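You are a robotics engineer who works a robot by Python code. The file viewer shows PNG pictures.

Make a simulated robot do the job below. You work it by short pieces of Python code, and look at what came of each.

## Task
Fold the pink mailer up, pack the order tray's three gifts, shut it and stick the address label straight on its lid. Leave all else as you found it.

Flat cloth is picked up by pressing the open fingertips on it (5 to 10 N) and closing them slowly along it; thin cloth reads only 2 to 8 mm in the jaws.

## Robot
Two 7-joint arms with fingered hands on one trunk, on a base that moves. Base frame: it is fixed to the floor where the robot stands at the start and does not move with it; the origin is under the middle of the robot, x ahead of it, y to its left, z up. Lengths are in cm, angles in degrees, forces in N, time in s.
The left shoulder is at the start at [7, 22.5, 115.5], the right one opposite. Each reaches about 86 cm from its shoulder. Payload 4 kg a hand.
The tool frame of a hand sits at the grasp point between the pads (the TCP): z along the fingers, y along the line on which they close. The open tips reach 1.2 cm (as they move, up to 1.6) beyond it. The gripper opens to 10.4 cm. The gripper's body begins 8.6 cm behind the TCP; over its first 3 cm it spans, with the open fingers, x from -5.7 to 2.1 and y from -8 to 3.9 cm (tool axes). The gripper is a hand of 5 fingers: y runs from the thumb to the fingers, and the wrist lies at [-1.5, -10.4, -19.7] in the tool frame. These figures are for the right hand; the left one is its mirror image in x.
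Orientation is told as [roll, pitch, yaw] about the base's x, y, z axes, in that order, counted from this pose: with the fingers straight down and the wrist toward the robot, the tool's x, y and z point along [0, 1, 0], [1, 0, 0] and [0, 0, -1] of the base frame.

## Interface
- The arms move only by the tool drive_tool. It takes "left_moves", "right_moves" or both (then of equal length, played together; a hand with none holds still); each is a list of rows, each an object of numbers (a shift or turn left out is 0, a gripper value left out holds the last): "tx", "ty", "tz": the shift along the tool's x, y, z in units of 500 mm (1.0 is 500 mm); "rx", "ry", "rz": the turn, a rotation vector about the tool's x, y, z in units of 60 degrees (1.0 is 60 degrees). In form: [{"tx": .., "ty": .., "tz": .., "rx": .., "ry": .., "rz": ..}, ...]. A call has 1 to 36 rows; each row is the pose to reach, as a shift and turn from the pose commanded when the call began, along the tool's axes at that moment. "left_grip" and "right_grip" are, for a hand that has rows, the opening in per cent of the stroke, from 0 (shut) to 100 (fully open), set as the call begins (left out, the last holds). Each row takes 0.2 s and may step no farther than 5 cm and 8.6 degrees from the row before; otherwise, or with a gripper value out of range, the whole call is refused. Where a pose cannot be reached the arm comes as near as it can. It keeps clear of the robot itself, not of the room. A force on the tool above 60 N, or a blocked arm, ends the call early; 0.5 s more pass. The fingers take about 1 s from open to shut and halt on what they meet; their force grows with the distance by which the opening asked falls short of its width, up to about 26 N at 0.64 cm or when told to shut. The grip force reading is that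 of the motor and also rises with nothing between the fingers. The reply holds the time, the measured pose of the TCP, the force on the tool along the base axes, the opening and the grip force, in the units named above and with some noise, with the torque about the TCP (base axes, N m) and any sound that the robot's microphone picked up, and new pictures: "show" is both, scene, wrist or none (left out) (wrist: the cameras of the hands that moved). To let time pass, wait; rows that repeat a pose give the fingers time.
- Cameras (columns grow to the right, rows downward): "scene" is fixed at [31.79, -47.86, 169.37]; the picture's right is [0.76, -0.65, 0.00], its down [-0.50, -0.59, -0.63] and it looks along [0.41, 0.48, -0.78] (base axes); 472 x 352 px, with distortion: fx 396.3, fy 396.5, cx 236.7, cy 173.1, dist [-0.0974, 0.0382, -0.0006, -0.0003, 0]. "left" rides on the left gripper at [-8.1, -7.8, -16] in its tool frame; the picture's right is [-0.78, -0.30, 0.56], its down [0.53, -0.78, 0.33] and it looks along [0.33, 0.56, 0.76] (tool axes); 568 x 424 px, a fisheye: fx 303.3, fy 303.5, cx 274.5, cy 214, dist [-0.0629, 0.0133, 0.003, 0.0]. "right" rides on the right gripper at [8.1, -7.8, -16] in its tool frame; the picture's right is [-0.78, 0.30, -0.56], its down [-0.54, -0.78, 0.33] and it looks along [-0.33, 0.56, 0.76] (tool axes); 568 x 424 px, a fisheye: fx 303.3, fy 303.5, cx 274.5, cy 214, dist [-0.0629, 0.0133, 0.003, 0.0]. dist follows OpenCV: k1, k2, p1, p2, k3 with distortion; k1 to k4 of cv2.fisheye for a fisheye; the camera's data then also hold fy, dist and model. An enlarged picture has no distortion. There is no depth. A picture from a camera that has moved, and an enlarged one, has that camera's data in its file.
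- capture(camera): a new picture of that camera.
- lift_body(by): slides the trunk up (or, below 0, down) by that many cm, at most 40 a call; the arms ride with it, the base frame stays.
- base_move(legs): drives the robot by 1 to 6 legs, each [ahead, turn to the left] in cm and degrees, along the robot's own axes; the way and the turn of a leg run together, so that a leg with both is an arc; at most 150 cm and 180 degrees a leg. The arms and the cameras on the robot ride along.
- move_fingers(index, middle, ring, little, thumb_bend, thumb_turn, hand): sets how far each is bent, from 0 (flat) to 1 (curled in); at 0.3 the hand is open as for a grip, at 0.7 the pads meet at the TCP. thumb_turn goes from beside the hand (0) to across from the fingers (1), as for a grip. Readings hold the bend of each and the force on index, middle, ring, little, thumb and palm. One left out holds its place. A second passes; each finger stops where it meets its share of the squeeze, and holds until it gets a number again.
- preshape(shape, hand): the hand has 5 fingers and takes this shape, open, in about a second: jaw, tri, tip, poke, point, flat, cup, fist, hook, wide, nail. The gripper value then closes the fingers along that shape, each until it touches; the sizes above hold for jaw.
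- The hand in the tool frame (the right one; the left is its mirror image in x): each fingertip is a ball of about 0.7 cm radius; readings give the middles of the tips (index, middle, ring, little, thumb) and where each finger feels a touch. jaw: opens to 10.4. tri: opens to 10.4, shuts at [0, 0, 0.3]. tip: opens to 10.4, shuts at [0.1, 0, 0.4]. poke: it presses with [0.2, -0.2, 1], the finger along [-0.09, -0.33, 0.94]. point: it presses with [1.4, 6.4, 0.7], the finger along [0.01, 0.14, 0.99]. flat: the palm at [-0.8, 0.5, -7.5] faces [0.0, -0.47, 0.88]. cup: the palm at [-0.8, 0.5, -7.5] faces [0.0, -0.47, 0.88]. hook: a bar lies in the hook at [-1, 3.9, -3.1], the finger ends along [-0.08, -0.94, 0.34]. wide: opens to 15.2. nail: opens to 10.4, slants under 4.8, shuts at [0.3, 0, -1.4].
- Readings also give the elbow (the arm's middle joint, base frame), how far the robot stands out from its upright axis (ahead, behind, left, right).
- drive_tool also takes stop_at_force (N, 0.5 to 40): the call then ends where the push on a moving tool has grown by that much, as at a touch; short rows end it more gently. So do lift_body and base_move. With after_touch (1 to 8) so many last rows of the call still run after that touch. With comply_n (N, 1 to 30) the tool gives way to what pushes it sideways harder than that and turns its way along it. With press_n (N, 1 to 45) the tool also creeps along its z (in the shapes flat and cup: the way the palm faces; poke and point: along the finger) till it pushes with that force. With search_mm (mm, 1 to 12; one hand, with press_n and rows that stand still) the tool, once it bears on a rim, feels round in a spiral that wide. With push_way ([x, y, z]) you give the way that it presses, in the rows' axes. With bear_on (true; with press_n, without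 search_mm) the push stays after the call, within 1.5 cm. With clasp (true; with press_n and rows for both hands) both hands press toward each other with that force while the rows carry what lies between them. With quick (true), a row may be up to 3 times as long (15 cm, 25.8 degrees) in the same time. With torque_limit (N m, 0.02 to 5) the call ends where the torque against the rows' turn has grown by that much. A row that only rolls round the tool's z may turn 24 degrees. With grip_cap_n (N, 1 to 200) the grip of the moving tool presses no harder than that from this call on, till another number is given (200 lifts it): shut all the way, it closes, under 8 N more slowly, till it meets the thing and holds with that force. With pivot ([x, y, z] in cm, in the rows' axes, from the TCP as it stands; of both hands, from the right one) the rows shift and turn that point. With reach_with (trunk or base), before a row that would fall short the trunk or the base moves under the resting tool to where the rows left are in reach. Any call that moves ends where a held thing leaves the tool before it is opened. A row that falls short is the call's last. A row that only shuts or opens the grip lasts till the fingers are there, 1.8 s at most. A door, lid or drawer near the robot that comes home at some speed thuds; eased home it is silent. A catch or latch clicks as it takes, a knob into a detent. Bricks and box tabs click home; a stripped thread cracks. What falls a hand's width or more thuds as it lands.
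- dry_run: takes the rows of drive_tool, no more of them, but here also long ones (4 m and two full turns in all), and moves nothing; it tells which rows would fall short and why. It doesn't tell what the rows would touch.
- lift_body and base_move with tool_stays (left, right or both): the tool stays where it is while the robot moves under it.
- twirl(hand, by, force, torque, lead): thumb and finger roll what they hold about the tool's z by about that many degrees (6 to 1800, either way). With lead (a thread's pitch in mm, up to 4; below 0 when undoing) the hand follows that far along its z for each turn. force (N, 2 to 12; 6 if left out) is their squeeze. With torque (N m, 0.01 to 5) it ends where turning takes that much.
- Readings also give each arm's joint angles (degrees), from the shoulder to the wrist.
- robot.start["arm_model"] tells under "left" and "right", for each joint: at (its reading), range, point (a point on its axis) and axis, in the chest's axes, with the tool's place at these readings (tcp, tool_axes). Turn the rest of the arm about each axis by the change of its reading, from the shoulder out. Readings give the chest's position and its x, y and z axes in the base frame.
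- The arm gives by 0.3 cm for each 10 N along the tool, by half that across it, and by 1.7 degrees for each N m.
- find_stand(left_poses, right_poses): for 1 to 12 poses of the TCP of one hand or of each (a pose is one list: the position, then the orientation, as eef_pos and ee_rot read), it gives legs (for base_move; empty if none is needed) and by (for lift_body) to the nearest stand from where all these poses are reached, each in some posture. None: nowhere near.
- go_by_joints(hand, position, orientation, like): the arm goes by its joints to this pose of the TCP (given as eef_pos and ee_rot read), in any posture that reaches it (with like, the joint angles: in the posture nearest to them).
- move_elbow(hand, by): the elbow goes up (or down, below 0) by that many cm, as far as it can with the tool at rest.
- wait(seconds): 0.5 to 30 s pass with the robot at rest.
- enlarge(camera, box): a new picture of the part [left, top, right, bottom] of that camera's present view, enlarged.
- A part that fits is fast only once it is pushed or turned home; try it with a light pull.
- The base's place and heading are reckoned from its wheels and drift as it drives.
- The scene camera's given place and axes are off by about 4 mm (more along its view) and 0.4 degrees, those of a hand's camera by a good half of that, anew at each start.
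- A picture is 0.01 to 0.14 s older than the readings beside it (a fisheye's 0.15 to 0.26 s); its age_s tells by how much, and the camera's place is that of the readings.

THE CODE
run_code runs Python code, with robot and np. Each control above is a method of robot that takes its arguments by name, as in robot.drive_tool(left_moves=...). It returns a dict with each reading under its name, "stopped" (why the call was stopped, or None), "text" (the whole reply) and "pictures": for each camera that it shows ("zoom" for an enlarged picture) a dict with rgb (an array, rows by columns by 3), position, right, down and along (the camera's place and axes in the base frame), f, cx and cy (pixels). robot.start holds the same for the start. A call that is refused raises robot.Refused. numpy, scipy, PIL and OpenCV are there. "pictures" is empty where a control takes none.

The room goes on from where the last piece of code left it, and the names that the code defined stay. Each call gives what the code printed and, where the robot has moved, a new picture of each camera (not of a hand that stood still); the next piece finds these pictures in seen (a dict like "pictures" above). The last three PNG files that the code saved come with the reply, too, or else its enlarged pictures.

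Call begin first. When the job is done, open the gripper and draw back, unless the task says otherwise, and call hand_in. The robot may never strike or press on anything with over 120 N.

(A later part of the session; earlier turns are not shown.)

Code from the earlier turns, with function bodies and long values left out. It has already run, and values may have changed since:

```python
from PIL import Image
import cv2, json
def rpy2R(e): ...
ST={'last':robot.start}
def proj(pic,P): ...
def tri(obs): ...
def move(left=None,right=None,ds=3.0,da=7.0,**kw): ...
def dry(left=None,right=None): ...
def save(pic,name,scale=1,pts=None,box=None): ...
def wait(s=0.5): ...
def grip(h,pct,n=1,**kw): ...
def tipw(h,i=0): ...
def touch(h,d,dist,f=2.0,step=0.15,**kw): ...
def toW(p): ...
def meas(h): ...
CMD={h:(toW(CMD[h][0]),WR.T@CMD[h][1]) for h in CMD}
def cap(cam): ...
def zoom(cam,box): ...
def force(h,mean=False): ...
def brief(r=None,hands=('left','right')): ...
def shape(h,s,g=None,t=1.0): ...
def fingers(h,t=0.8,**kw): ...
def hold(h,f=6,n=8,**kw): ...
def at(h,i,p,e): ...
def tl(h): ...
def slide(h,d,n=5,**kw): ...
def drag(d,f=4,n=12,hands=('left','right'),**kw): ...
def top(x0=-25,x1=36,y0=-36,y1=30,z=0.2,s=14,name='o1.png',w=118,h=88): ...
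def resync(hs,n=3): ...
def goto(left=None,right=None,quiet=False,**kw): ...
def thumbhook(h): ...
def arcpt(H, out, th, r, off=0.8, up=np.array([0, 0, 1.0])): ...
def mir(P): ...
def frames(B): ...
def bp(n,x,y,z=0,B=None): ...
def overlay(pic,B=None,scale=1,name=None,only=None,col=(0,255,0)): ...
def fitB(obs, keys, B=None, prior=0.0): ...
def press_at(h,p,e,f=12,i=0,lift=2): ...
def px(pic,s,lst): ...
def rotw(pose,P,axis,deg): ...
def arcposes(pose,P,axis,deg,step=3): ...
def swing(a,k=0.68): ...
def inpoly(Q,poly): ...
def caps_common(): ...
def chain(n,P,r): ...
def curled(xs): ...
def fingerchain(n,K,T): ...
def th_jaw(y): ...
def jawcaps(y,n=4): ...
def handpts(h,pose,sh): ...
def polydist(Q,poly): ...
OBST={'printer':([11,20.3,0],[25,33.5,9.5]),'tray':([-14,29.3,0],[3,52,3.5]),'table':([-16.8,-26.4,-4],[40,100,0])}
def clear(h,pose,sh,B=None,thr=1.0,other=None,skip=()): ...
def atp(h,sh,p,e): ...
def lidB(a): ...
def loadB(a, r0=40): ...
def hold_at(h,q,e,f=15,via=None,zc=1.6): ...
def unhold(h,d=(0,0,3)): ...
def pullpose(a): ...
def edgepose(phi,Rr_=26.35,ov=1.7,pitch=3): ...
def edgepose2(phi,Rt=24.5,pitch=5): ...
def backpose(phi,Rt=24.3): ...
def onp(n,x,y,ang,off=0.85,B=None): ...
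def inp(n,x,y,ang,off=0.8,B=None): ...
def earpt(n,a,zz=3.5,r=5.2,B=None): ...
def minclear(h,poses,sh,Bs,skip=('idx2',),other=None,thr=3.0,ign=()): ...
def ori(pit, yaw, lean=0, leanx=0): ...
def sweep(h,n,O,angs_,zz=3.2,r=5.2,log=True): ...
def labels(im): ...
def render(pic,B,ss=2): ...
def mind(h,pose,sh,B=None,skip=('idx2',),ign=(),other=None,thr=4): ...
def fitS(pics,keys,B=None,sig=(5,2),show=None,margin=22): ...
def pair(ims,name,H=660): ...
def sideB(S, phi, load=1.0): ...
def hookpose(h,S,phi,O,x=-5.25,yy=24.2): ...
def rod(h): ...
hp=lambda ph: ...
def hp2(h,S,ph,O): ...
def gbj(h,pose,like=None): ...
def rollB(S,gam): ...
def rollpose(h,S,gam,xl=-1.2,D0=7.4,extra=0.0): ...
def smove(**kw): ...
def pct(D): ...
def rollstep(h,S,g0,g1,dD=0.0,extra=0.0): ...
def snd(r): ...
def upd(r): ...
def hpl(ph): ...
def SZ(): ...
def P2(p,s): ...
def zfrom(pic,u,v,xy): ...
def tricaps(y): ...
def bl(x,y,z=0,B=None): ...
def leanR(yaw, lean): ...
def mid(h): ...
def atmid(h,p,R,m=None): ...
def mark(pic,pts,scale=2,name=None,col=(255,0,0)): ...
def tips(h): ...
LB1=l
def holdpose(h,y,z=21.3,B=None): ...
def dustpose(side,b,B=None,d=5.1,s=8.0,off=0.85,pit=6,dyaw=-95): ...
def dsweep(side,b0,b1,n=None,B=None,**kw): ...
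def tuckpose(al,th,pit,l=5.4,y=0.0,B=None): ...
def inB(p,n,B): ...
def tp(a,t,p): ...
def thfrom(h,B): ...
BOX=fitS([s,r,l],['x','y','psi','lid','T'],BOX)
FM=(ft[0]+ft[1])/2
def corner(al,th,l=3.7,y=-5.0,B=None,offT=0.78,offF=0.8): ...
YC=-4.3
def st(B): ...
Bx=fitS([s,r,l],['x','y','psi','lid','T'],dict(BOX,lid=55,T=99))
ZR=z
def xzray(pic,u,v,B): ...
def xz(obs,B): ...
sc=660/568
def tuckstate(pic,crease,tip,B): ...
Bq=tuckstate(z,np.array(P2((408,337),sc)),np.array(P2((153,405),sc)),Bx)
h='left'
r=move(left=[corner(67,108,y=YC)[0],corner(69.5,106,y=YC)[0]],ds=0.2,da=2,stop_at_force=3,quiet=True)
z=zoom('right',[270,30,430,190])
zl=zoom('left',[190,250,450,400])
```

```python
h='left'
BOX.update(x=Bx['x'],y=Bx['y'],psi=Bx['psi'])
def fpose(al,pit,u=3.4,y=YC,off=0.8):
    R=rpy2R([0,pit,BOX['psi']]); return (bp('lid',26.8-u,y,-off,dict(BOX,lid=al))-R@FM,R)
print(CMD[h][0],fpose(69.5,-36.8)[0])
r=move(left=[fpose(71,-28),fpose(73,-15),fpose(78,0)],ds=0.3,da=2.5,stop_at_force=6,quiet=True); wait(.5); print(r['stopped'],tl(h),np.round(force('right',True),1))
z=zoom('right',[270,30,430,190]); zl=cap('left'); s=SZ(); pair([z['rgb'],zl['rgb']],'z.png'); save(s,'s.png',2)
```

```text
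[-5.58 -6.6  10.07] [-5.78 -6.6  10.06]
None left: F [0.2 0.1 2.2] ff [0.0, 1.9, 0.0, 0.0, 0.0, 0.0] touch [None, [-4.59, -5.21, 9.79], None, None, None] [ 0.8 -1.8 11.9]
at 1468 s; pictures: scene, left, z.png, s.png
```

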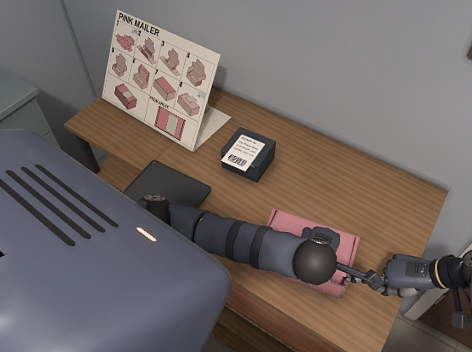

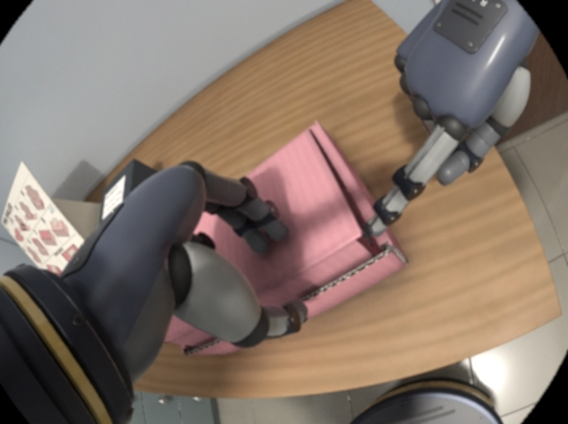

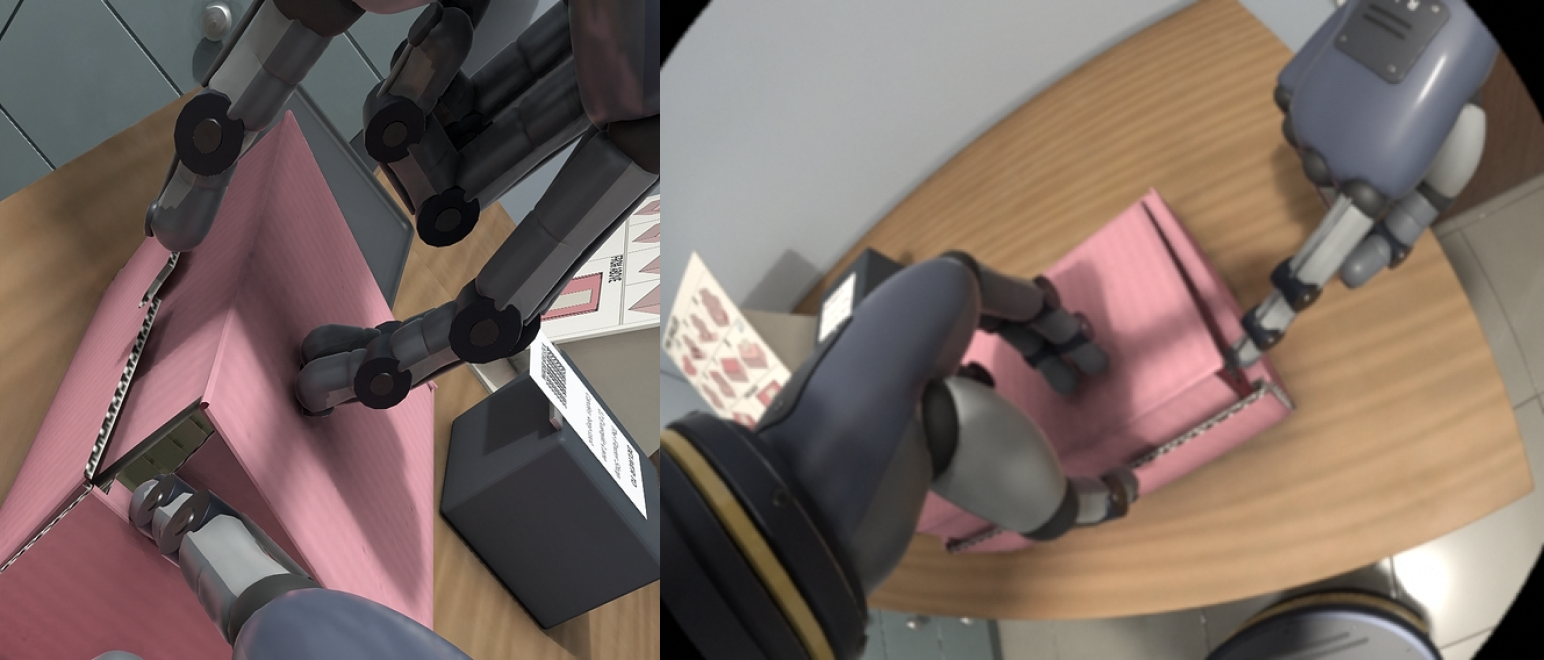

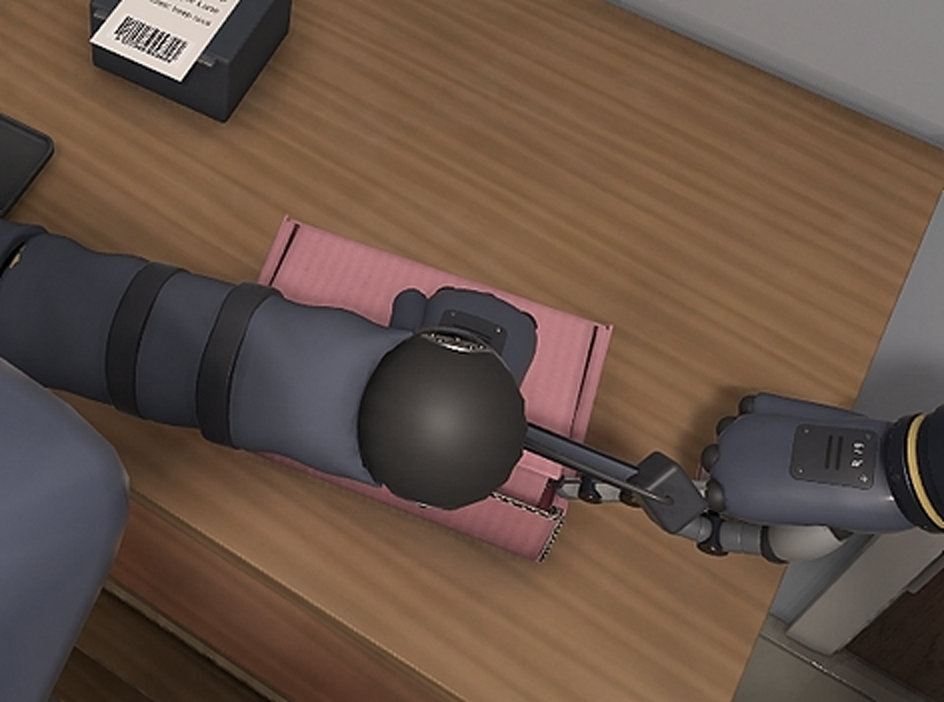

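```python
ey=bl(0,1)-bl(0,0); ex=bl(1,0)-bl(0,0)
unhold('right',np.array([0,0,2.3])); print(tl('right'))
move(right=[(CMD['right'][0]-ey*5+[0,0,0.5],CMD['right'][1])],ds=1,quiet=True)
h='left'
for al in (83,87,89,90.5):
    r=move(left=[fpose(al,8)],ds=0.15,da=2.5,stop_at_force=6,quiet=True); wait(.5); print(al,r['stopped'],tl(h))
    if r['stopped']: break
z=zoom('right',[230,30,430,230]); zl=cap('left'); s=SZ(); pair([z['rgb'],zl['rgb']],'z.png'); save(s,'s.png',2)
```

```text
right: F [ 0.  -0.3  0.2] ff [0.0, 0.1, 0.0, 0.1, 0.0, 0.0] touch [None, None, None, None, None]
83 None left: F [ 0.9 -0.5  1. ] ff [0.0, 0.8, 0.0, 0.1, 0.0, 0.0] touch [None, [-4.85, -4.85, 8.79], None, None, None]
87 None left: F [-0.   0.6  1. ] ff [1.1, 0.1, 0.0, 0.0, 0.1, 0.0] touch [[-4.02, -7.38, 8.08], None, None, None, None]
89 None left: F [-0.1  0.1  1.3] ff [0.8, 0.0, 0.0, 0.1, 0.0, 0.1] touch [[-4.27, -7.32, 7.64], None, None, None, None]
90.5 None left: F [ 0.1 -0.1  1.1] ff [0.9, 0.0, 0.1, 0.0, 0.0, 0.1] touch [[-4.37, -7.2, 7.47], None, None, None, None]
at 1480 s; pictures: scene, right, left, z.png, s.png
```

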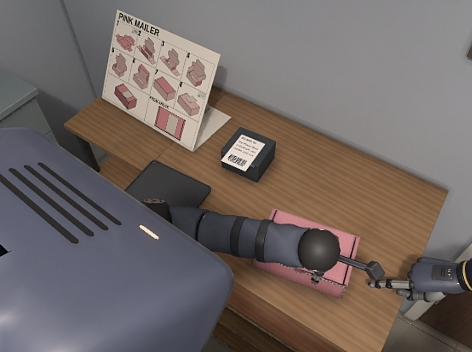

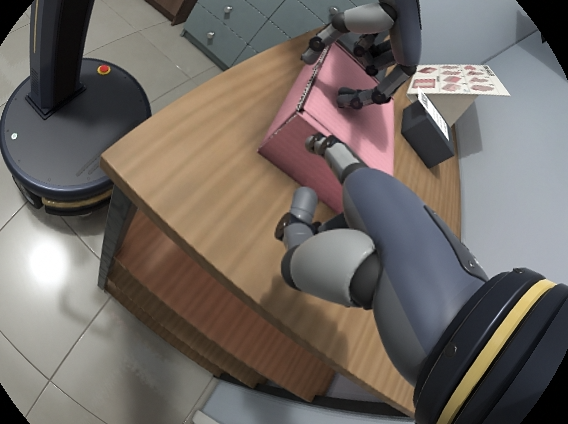

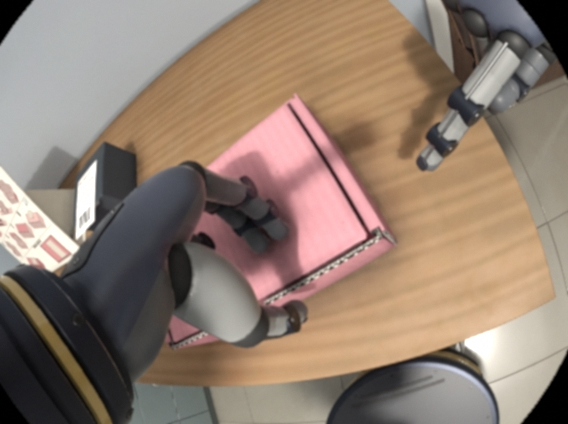

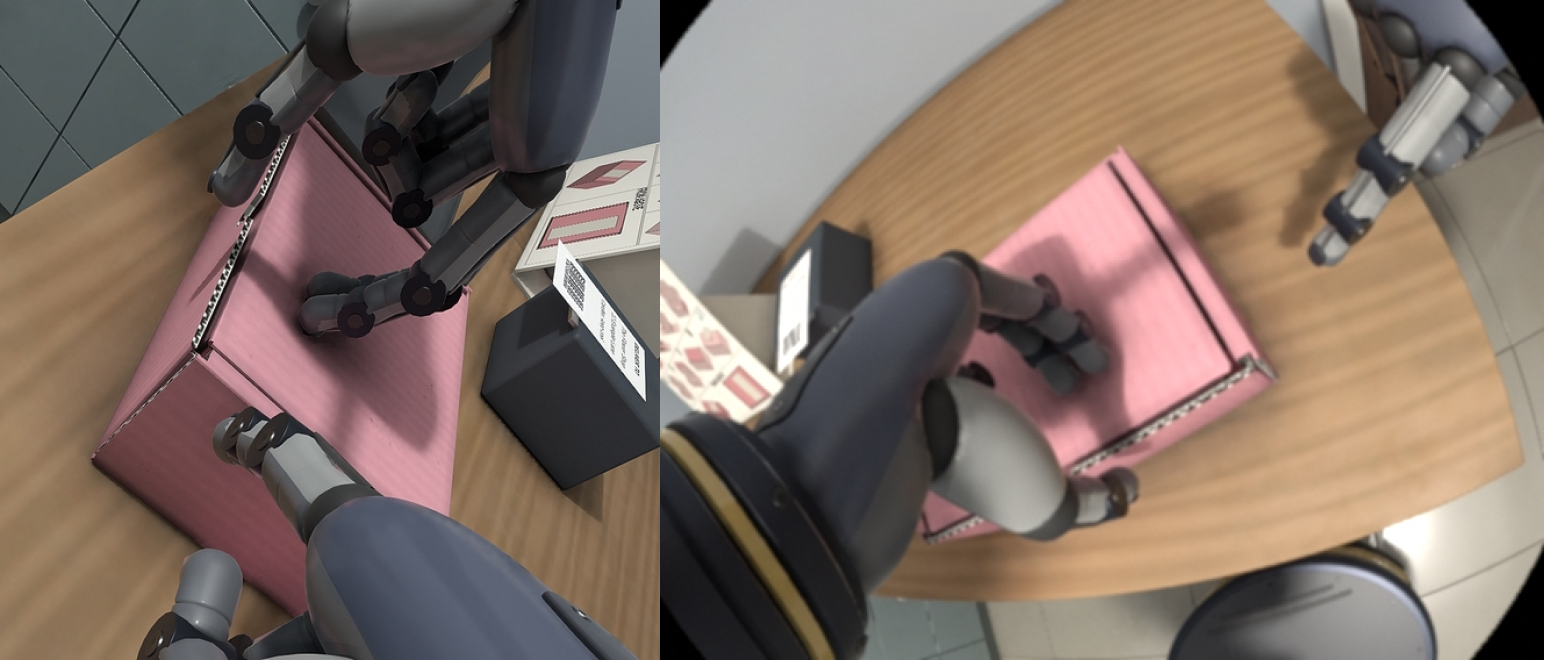

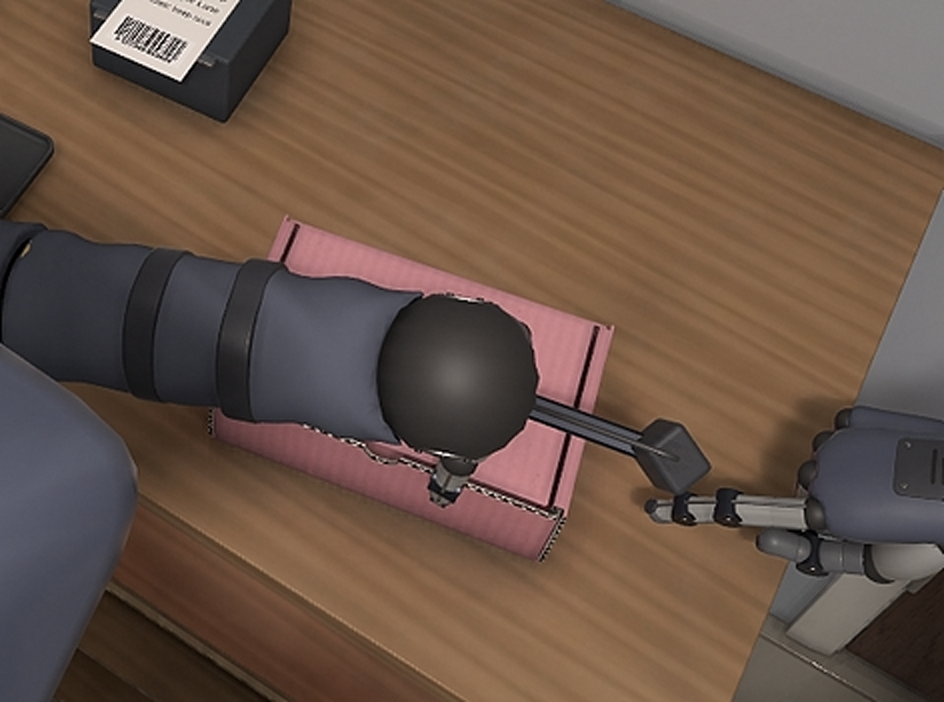

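```python
h='left'
r=touch(h,[0,0,-1],0.7,f=2.5,step=0.07,quiet=True); wait(1.0); print(r['stopped'],tl(h))
z0=zoom('right',[230,30,430,230])
slide(h,[0,0,1.0],5); wait(.5); print(tl(h))
move(left=[(CMD[h][0]+[0,0,5],CMD[h][1]),((-10,18,20),(0,5,-40))],quiet=True); wait(3)
z=zoom('right',[230,30,430,230]); l=cap('left'); s=SZ(); r=cap('right')
BOX=fitS([s,r,l],['x','y','psi'],dict(BOX,lid=90,T=89))
pair([z0['rgb'],z['rgb']],'z.png'); save(s,'s.png',2); pair([overlay(r,BOX,2),overlay(l,BOX,2)],'p.png')
```

```text
>> stopped in row 9 (left hand): the force on the tool changed by as much as was asked; the commanded pose now lies on the row's line, as far along as the tool got
stopped in row 9 (left hand): the force on the tool changed by as much as was asked; the commanded pose now lies on the row's line, as far along as the tool got left: F [ 0.2 -0.   0.5] ff [0.4, 0.1, 0.0, 0.0, 0.1, 0.0] touch [[-4.43, -7.05, 6.99], None, None, None, None]
left: F [-0.2 -0.2  0.1] ff [0.0, 0.1, 0.0, 0.0, 0.1, 0.0] touch [None, None, None, None, None]
{'x': -2.28, 'y': -1.58, 'psi': 11.01} cost 28.6
at 1490 s; pictures: scene, left, z.png, s.png, p.png
```

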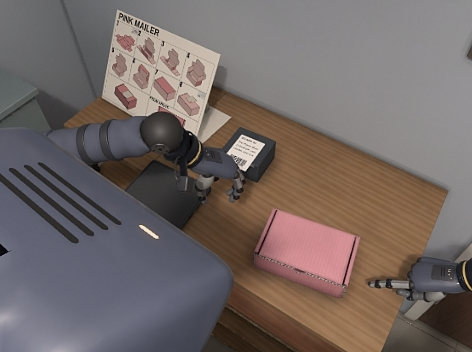

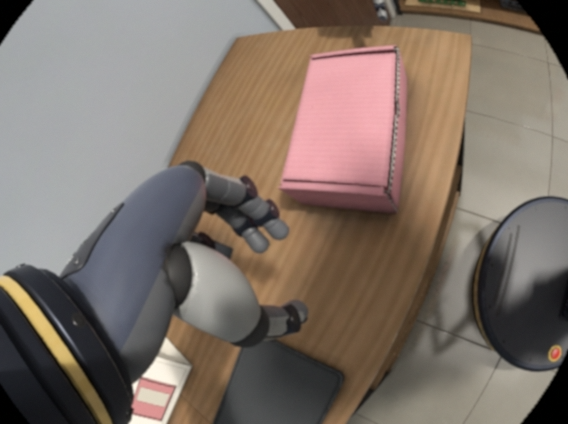

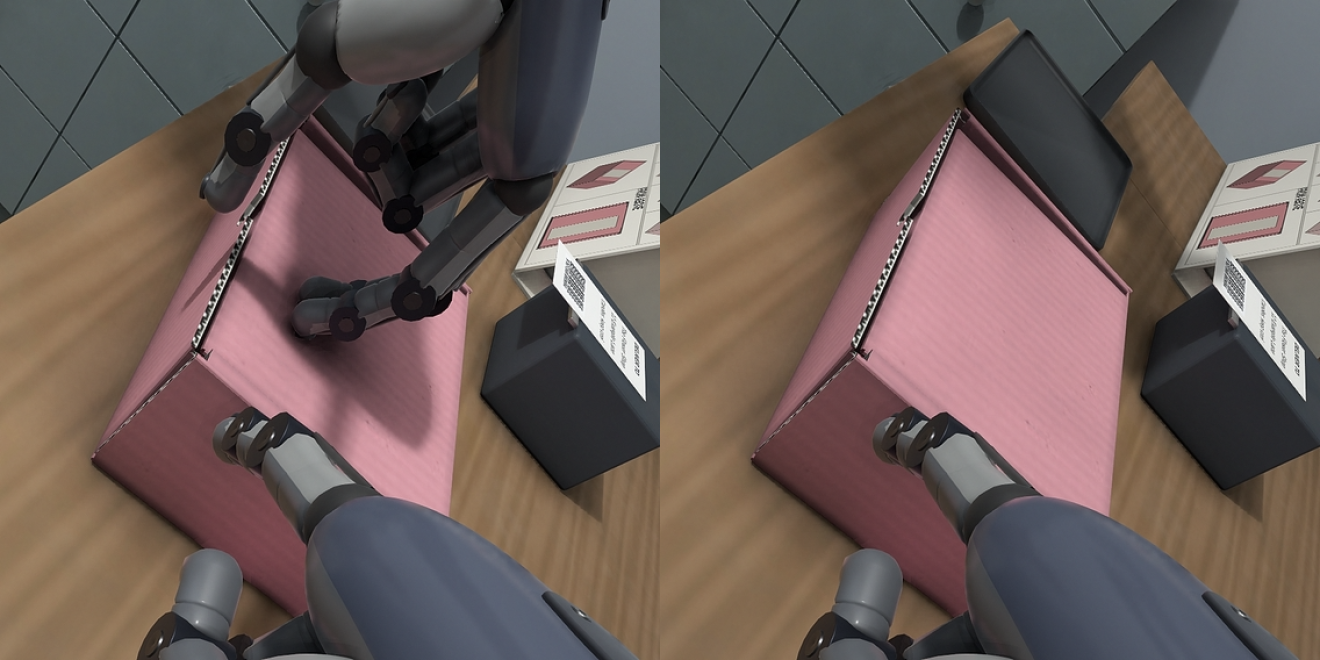

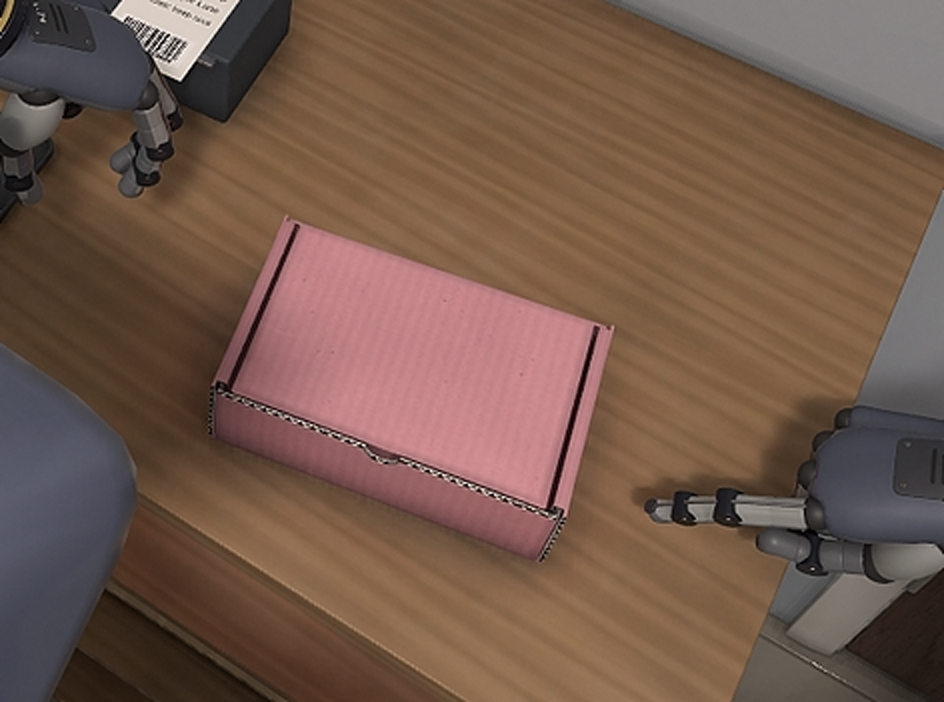

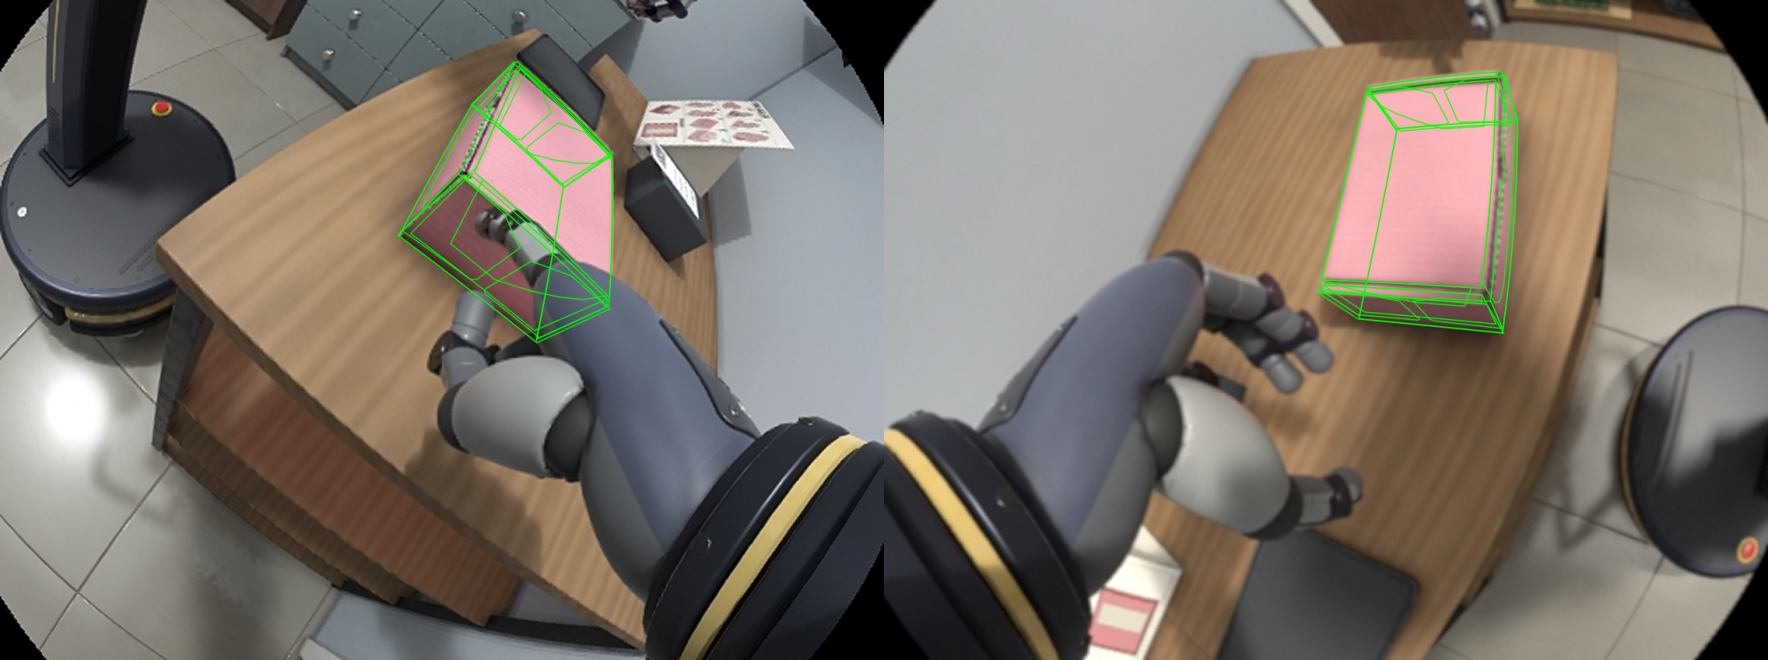

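```python
move(left=[((-14,14,19),(0,0,20))])
c=zoom('scene',[140,80,215,150]); LS=zoom('scene',[212,120,288,182]); save(c,'c.png',2); save(LS,'ls.png',2)
l=cap('left'); save(l,'l.png',2)
```

```text
t=1492.7
 left: pos [-13.91  14.01  18.93] rpy [ 0.   0.  20.1] F [ 0.1 -0.2  1.1] w 4.08 ff [0.0, 0.0, 0.1, 0.1, 0.1, 0.1] idx [-11.04  14.14  18.45] thumb [-16.65  13.02  18.61] q [51.0, 33.9, -69.5, 134.3, 24.6, -115.0, 91.6]
at 1493 s; pictures: scene, left, c.png, ls.png, l.png
```

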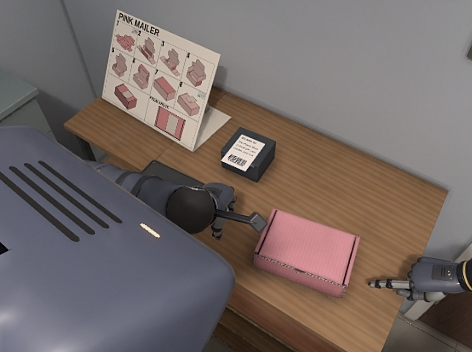

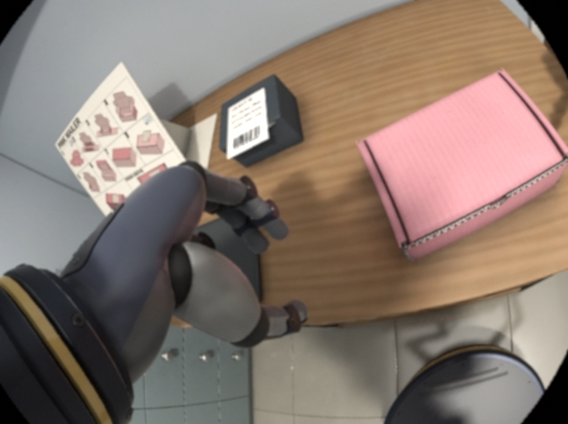

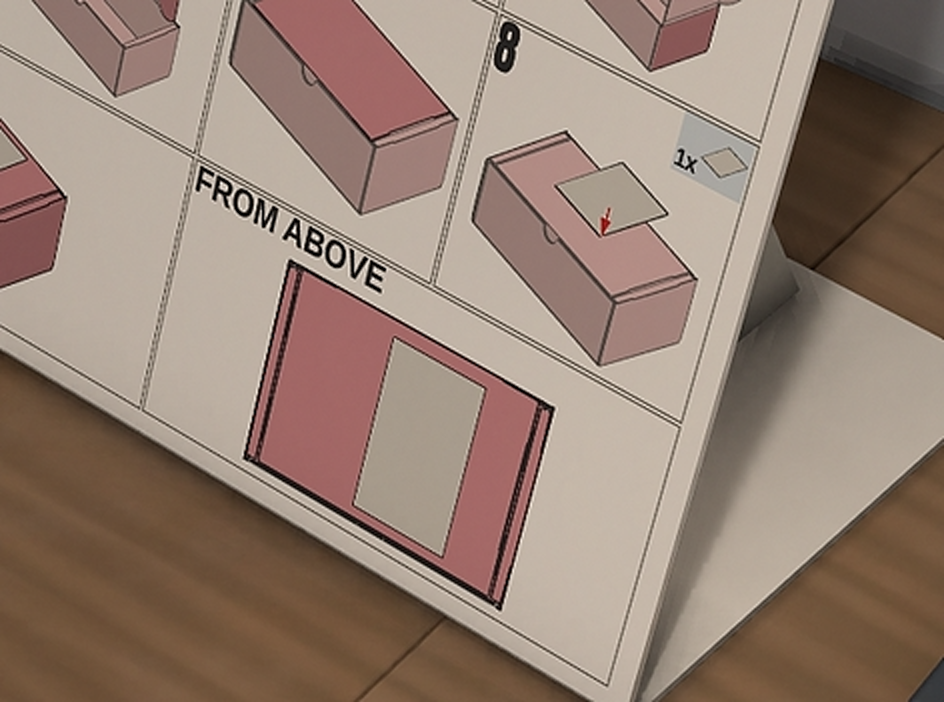

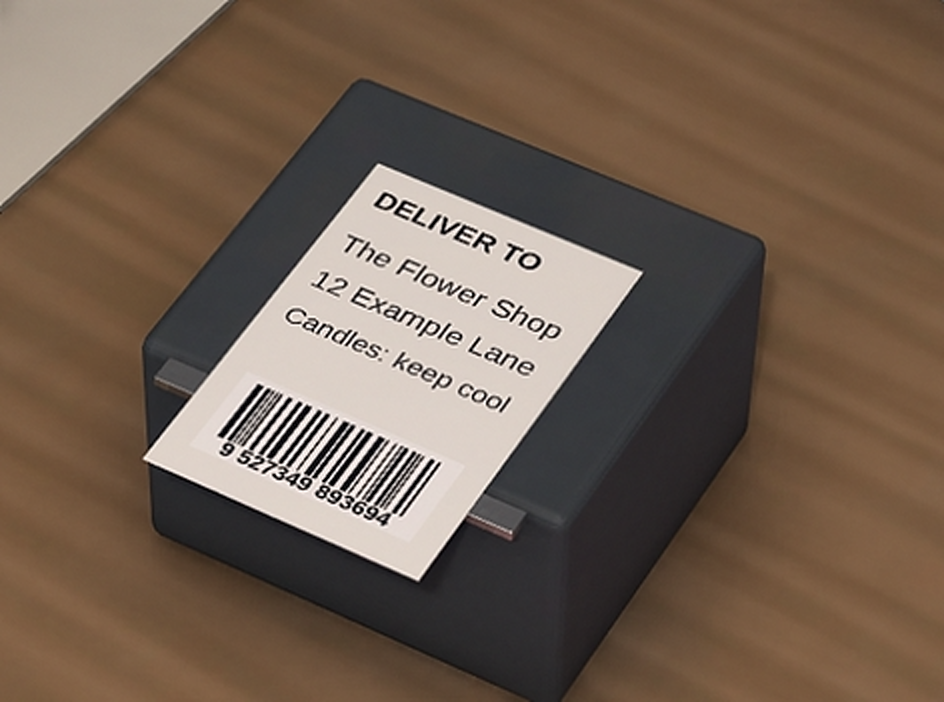

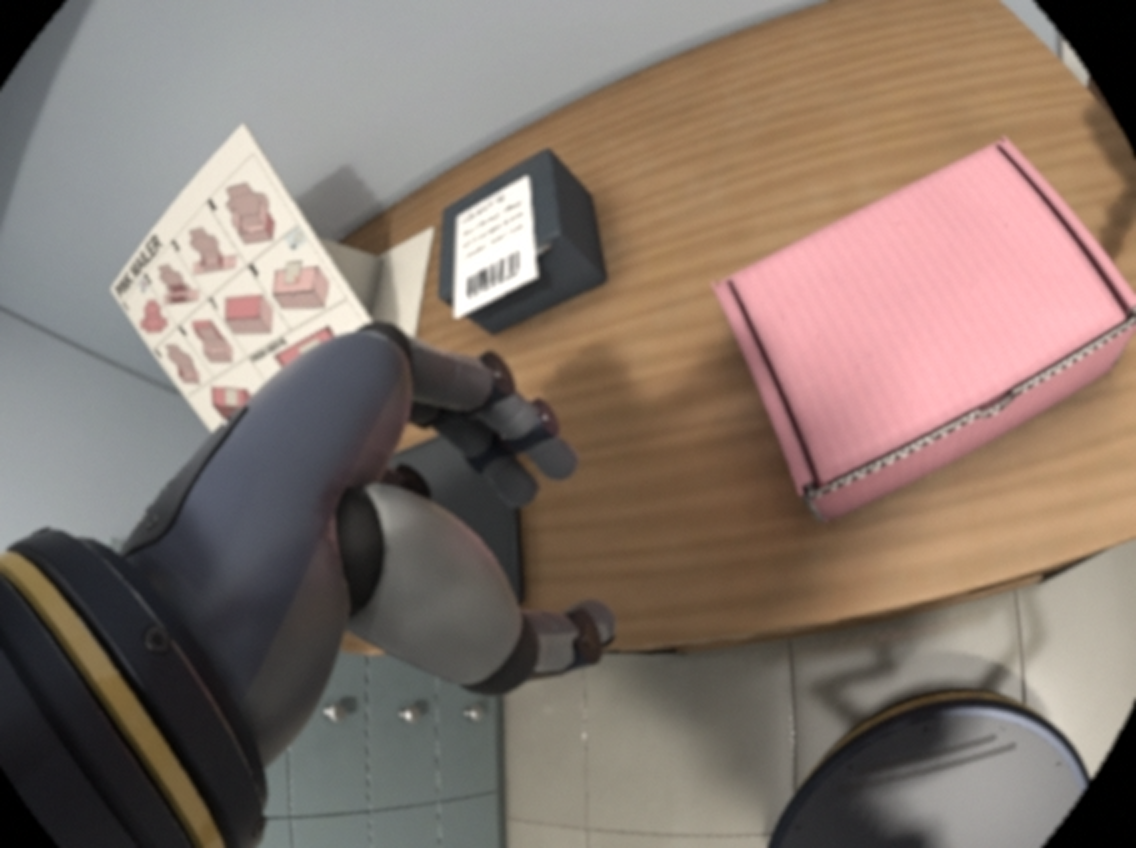

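```python
LL_=l
cs={'FL':((377,163),(394,146),(456,214)),'FR':((643,270),(486,53),(529,176)),'NR':((419,580),(585,92),(538,276)),'NL':((143,460),(459,218),(454,319))}
LAB={}
for k,(a,b,c_) in cs.items():
    LAB[k],e=tri([(LS,*P2(a,2)),(LB1,*P2(b,2)),(LL_,*P2(c_,2))]); print(k,LAB[k],e)
print('len',np.linalg.norm(LAB['FL']-LAB['NL']),np.linalg.norm(LAB['FR']-LAB['NR']),'wid',np.linalg.norm(LAB['FL']-LAB['FR']),np.linalg.norm(LAB['NL']-LAB['NR']))
for a,b in (('NL','FL'),('NR','FR')): d=LAB[b]-LAB[a]; print('yaw',np.degrees(np.arctan2(d[1],d[0])),'slope',np.degrees(np.arctan2(d[2],np.hypot(d[0],d[1]))))
print('bar L',tri([(LS,*P2((155,379),2)),(LB1,*P2((425,217),2))]),'bar R',tri([(LS,*P2((513,533),2)),(LB1,*P2((578,73),2))]))
print('printer NL bottom',tri([(LS,*P2((155,532),2)),(LB1,*P2((501,292),2)),(LL_,*P2((494,334),2))]))
print('printer FR top',tri([(LS,*P2((764,243),2)),(LB1,*P2((497,30),2)),(LL_,*P2((549,150),2))]))
# card: homography from the box outline
src=np.float32([(290,260),(555,408),(501,609),(245,458)]); dst=np.float32([(6.85,11.0),(6.85,-11.0),(-6.85,-11.0),(-6.85,11.0)])
Hh=cv2.getPerspectiveTransform(src,dst)
q=cv2.perspectiveTransform(np.float32([[(394,337),(486,388),(443,557),(353,504)]]),Hh)[0]; print(np.round(q,2),q.mean(0))
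Hi=cv2.getPerspectiveTransform(src,np.float32([(60,60),(940,60),(940,608),(60,608)]))
Image.fromarray(cv2.warpPerspective(cv2.resize(c['rgb'],None,fx=2,fy=2,interpolation=cv2.INTER_CUBIC),Hi,(1000,668))).save('c.png')
```

```text
FL [18.76 30.9   7.56] [0.09, 0.03, 0.1]
FR [19.16 23.28  7.56] [0.21, 0.12, 0.31]
NR [ 7.88 22.48  7.54] [0.07, 0.14, 0.2]
NL [ 7.29 30.11  7.53] [0.12, 0.09, 0.18]
len 11.500345645899792 11.306050722443432 wid 7.633979655974897 7.6444528478698555
yaw 3.9600491425209796 slope 0.15482715200147942
yaw 4.017725078080118 slope 0.08665901486741212
bar L (array([ 9.78, 31.42,  7.46]), [0.02, 0.02]) bar R (array([10.76, 21.62,  7.06]), [0.0, 0.0])
printer NL bottom (array([10.44, 32.17,  0.32]), [0.06, 0.16, 0.22])
printer FR top (array([21.87, 21.44,  7.21]), [0.27, 0.14, 0.39])
[[ 5.73  1.84]
 [ 5.77 -5.77]
 [-5.77 -5.81]
 [-5.76  1.85]] [-0.01 -1.97]
at 1493 s; pictures: c.png
```

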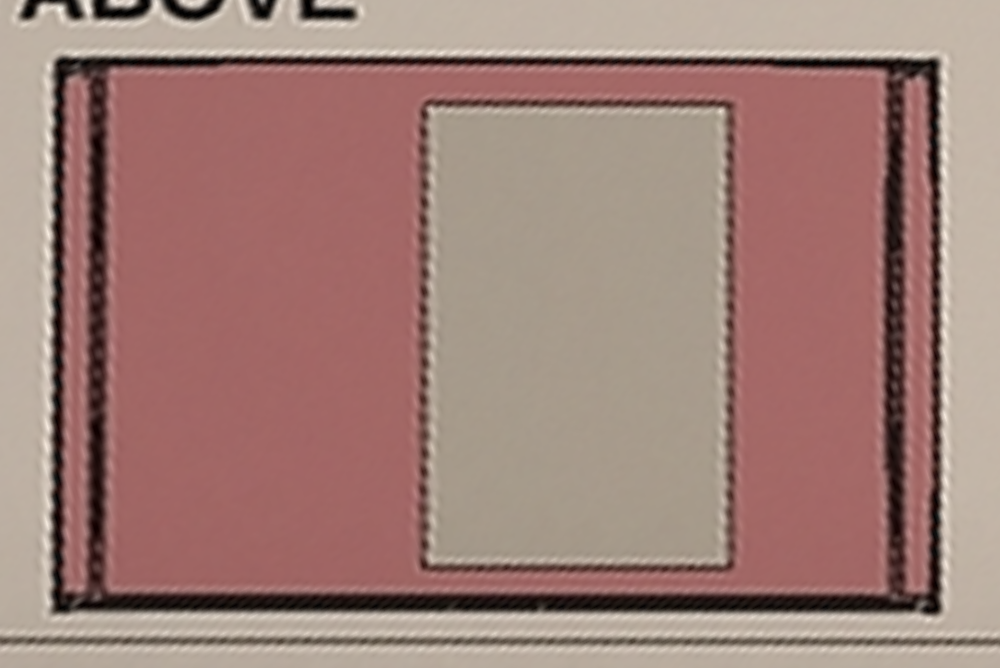

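```python
h='left'
OBST['printer']=([10.4,20.8,0],[22.5,33,7.5])
LC=np.mean(list(LAB.values()),0); LY=4.0; la=np.array([np.cos(np.radians(LY)),np.sin(np.radians(LY)),0]); LN=LC-la*5.7; print(LC,LN)
def lpose(p,pit,yaw): R=rpy2R([0,pit,yaw]); return (np.array(p)-R@np.array([0,0,0.35]),R)
for pit in (-60,-64,-68):
    G=lpose(LN+la*1.45,pit,LY); print(pit,clear(h,G,tricaps(2.0),BOX,thr=3.0))
G=lpose(LN+la*1.45,-64,LY); G0=(G[0]-la*5,G[1])
psi=BOX['psi']
PLC=lpose(bl(-4.0,-2,10.2),-75,psi)
print(clear(h,PLC,tricaps(0.75),BOX,thr=2.5))
dry(left=[((-4,22,15),(0,-35,5)),G0,G,lpose(LN+[-3,0,6],-75,LY),lpose(bl(-5,6,14),-75,psi),lpose(bl(-4,-2,13),-75,psi),PLC,(PLC[0]-ex*5,PLC[1])])
```

```text
[13.27 26.69  7.55] [ 7.59 26.29  7.55]
-60 {'f0_1-printer': 2.7, 'f0_2-printer': 1.1, 'f1_1-printer': 2.7, 'f1_2-printer': 1.1, 'thumb2-printer': 1.8}
-64 {'f0_1-printer': 2.8, 'f0_2-printer': 1.2, 'f1_1-printer': 2.8, 'f1_2-printer': 1.2, 'thumb2-printer': 1.6, 'flange-tray': 2.5, 'wrist-tray': 1.9, 'wrist-table': 2.6}
-68 {'f0_1-printer': 2.9, 'f0_2-printer': 1.3, 'f1_1-printer': 2.9, 'f1_2-printer': 1.3, 'thumb2-printer': 1.5, 'flange-tray': 1.2, 'wrist-tray': 0.5, 'flange-table': 1.8, 'wrist-table': 1.0}
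{'thumb0-F': 2.0, 'thumb1-F': 0.2, 'thumb2-F': 0.4, 'thumb1-lid': 0.2, 'thumb2-lid': 0.5, 'thumb1-T': 0.2, 'thumb2-T': 0.5}
every row is in reach
left fingertips at the last pose, as now bent (base frame): [[66.5, -30.5, 93.0], [65.7, -28.9, 92.9], [59.1, -30.5, 91.1], [57.9, -29.8, 91.1], [64.7, -30.4, 87.5]]
at 1493 s; pictures: scene
```

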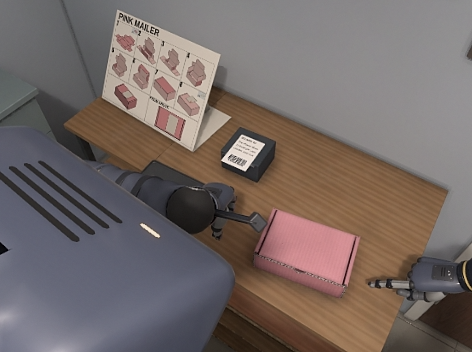

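```python
h='left'
grip(h,26,n=2)
G=lpose(LN+la*1.45,-63,LY); G0=(G[0]-la*4.5,G[1])
move(left=[((-4,22,17),(0,-35,5)),(G0[0]+[0,0,5],G0[1])])
print('elbow',toW(np.array(ST['last']['left_elbow'])),'wrist',CMD[h][0]+CMD[h][1]@np.array([1.5,-10.4,-19.7]))
s=cap('scene'); save(s,'s.png',2)
```

```text
t=1496.5
 left: pos [ 4.23 25.94 12.53] rpy [ -0.2 -63.    4.1] F [ 0.1  0.3 -0.2] w 2.78 ff [0.0, 0.0, 0.0, 0.0, 0.0, 0.1] idx [ 5.56 25.23 14.12] thumb [ 3.56 25.84 10.49] q [38.3, 46.2, -84.6, 94.0, -66.6, -66.9, 126.2]
elbow [-35.34  46.43  27.96] wrist [-18.09  26.    12.38]
at 1497 s; pictures: scene, left, s.png
```

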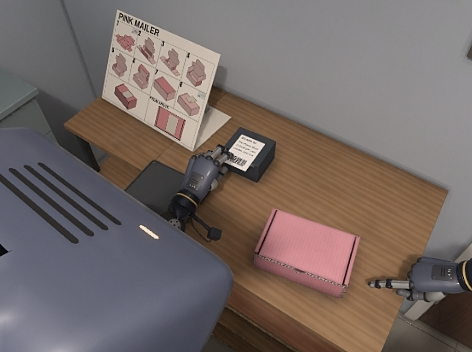

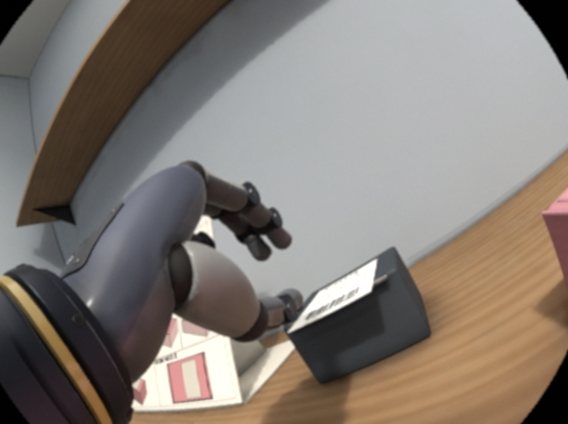

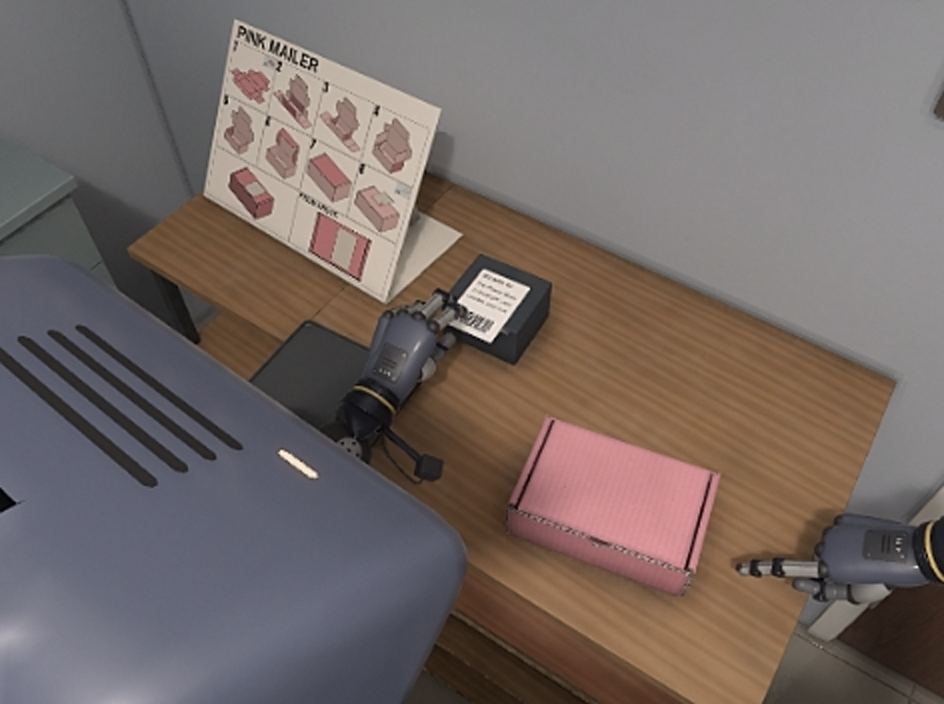

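```python
h='left'
r=move(left=[G0],ds=0.8,stop_at_force=4,quiet=True); print(r['stopped']); resync([h]); move(left=[G0],quiet=True)
r=move(left=[(G[0]-la*1.8,G[1])],ds=0.5,stop_at_force=3,quiet=True); wait(.5); print(r['stopped'],tips(h),tl(h))
l=cap('left'); zl=zoom('left',[220,170,440,390]); s=zoom('scene',[200,120,290,195])
pts=list(LAB.values())+[tipw(h,i) for i in (0,1,4)]
mark(zl,pts,2,'l.png'); mark(s,pts,2,'s.png')
```

```text
None
None [[8.39, 25.64, 9.44], [8.25, 27.33, 9.67], [6.39, 26.25, 5.81]] left: F [ 0.3 -0.6 -0. ] ff [0.0, 0.0, 0.1, 0.0, 0.0, 0.1] touch [None, None, None, None, None]
at 1503 s; pictures: scene, left, l.png, s.png
```

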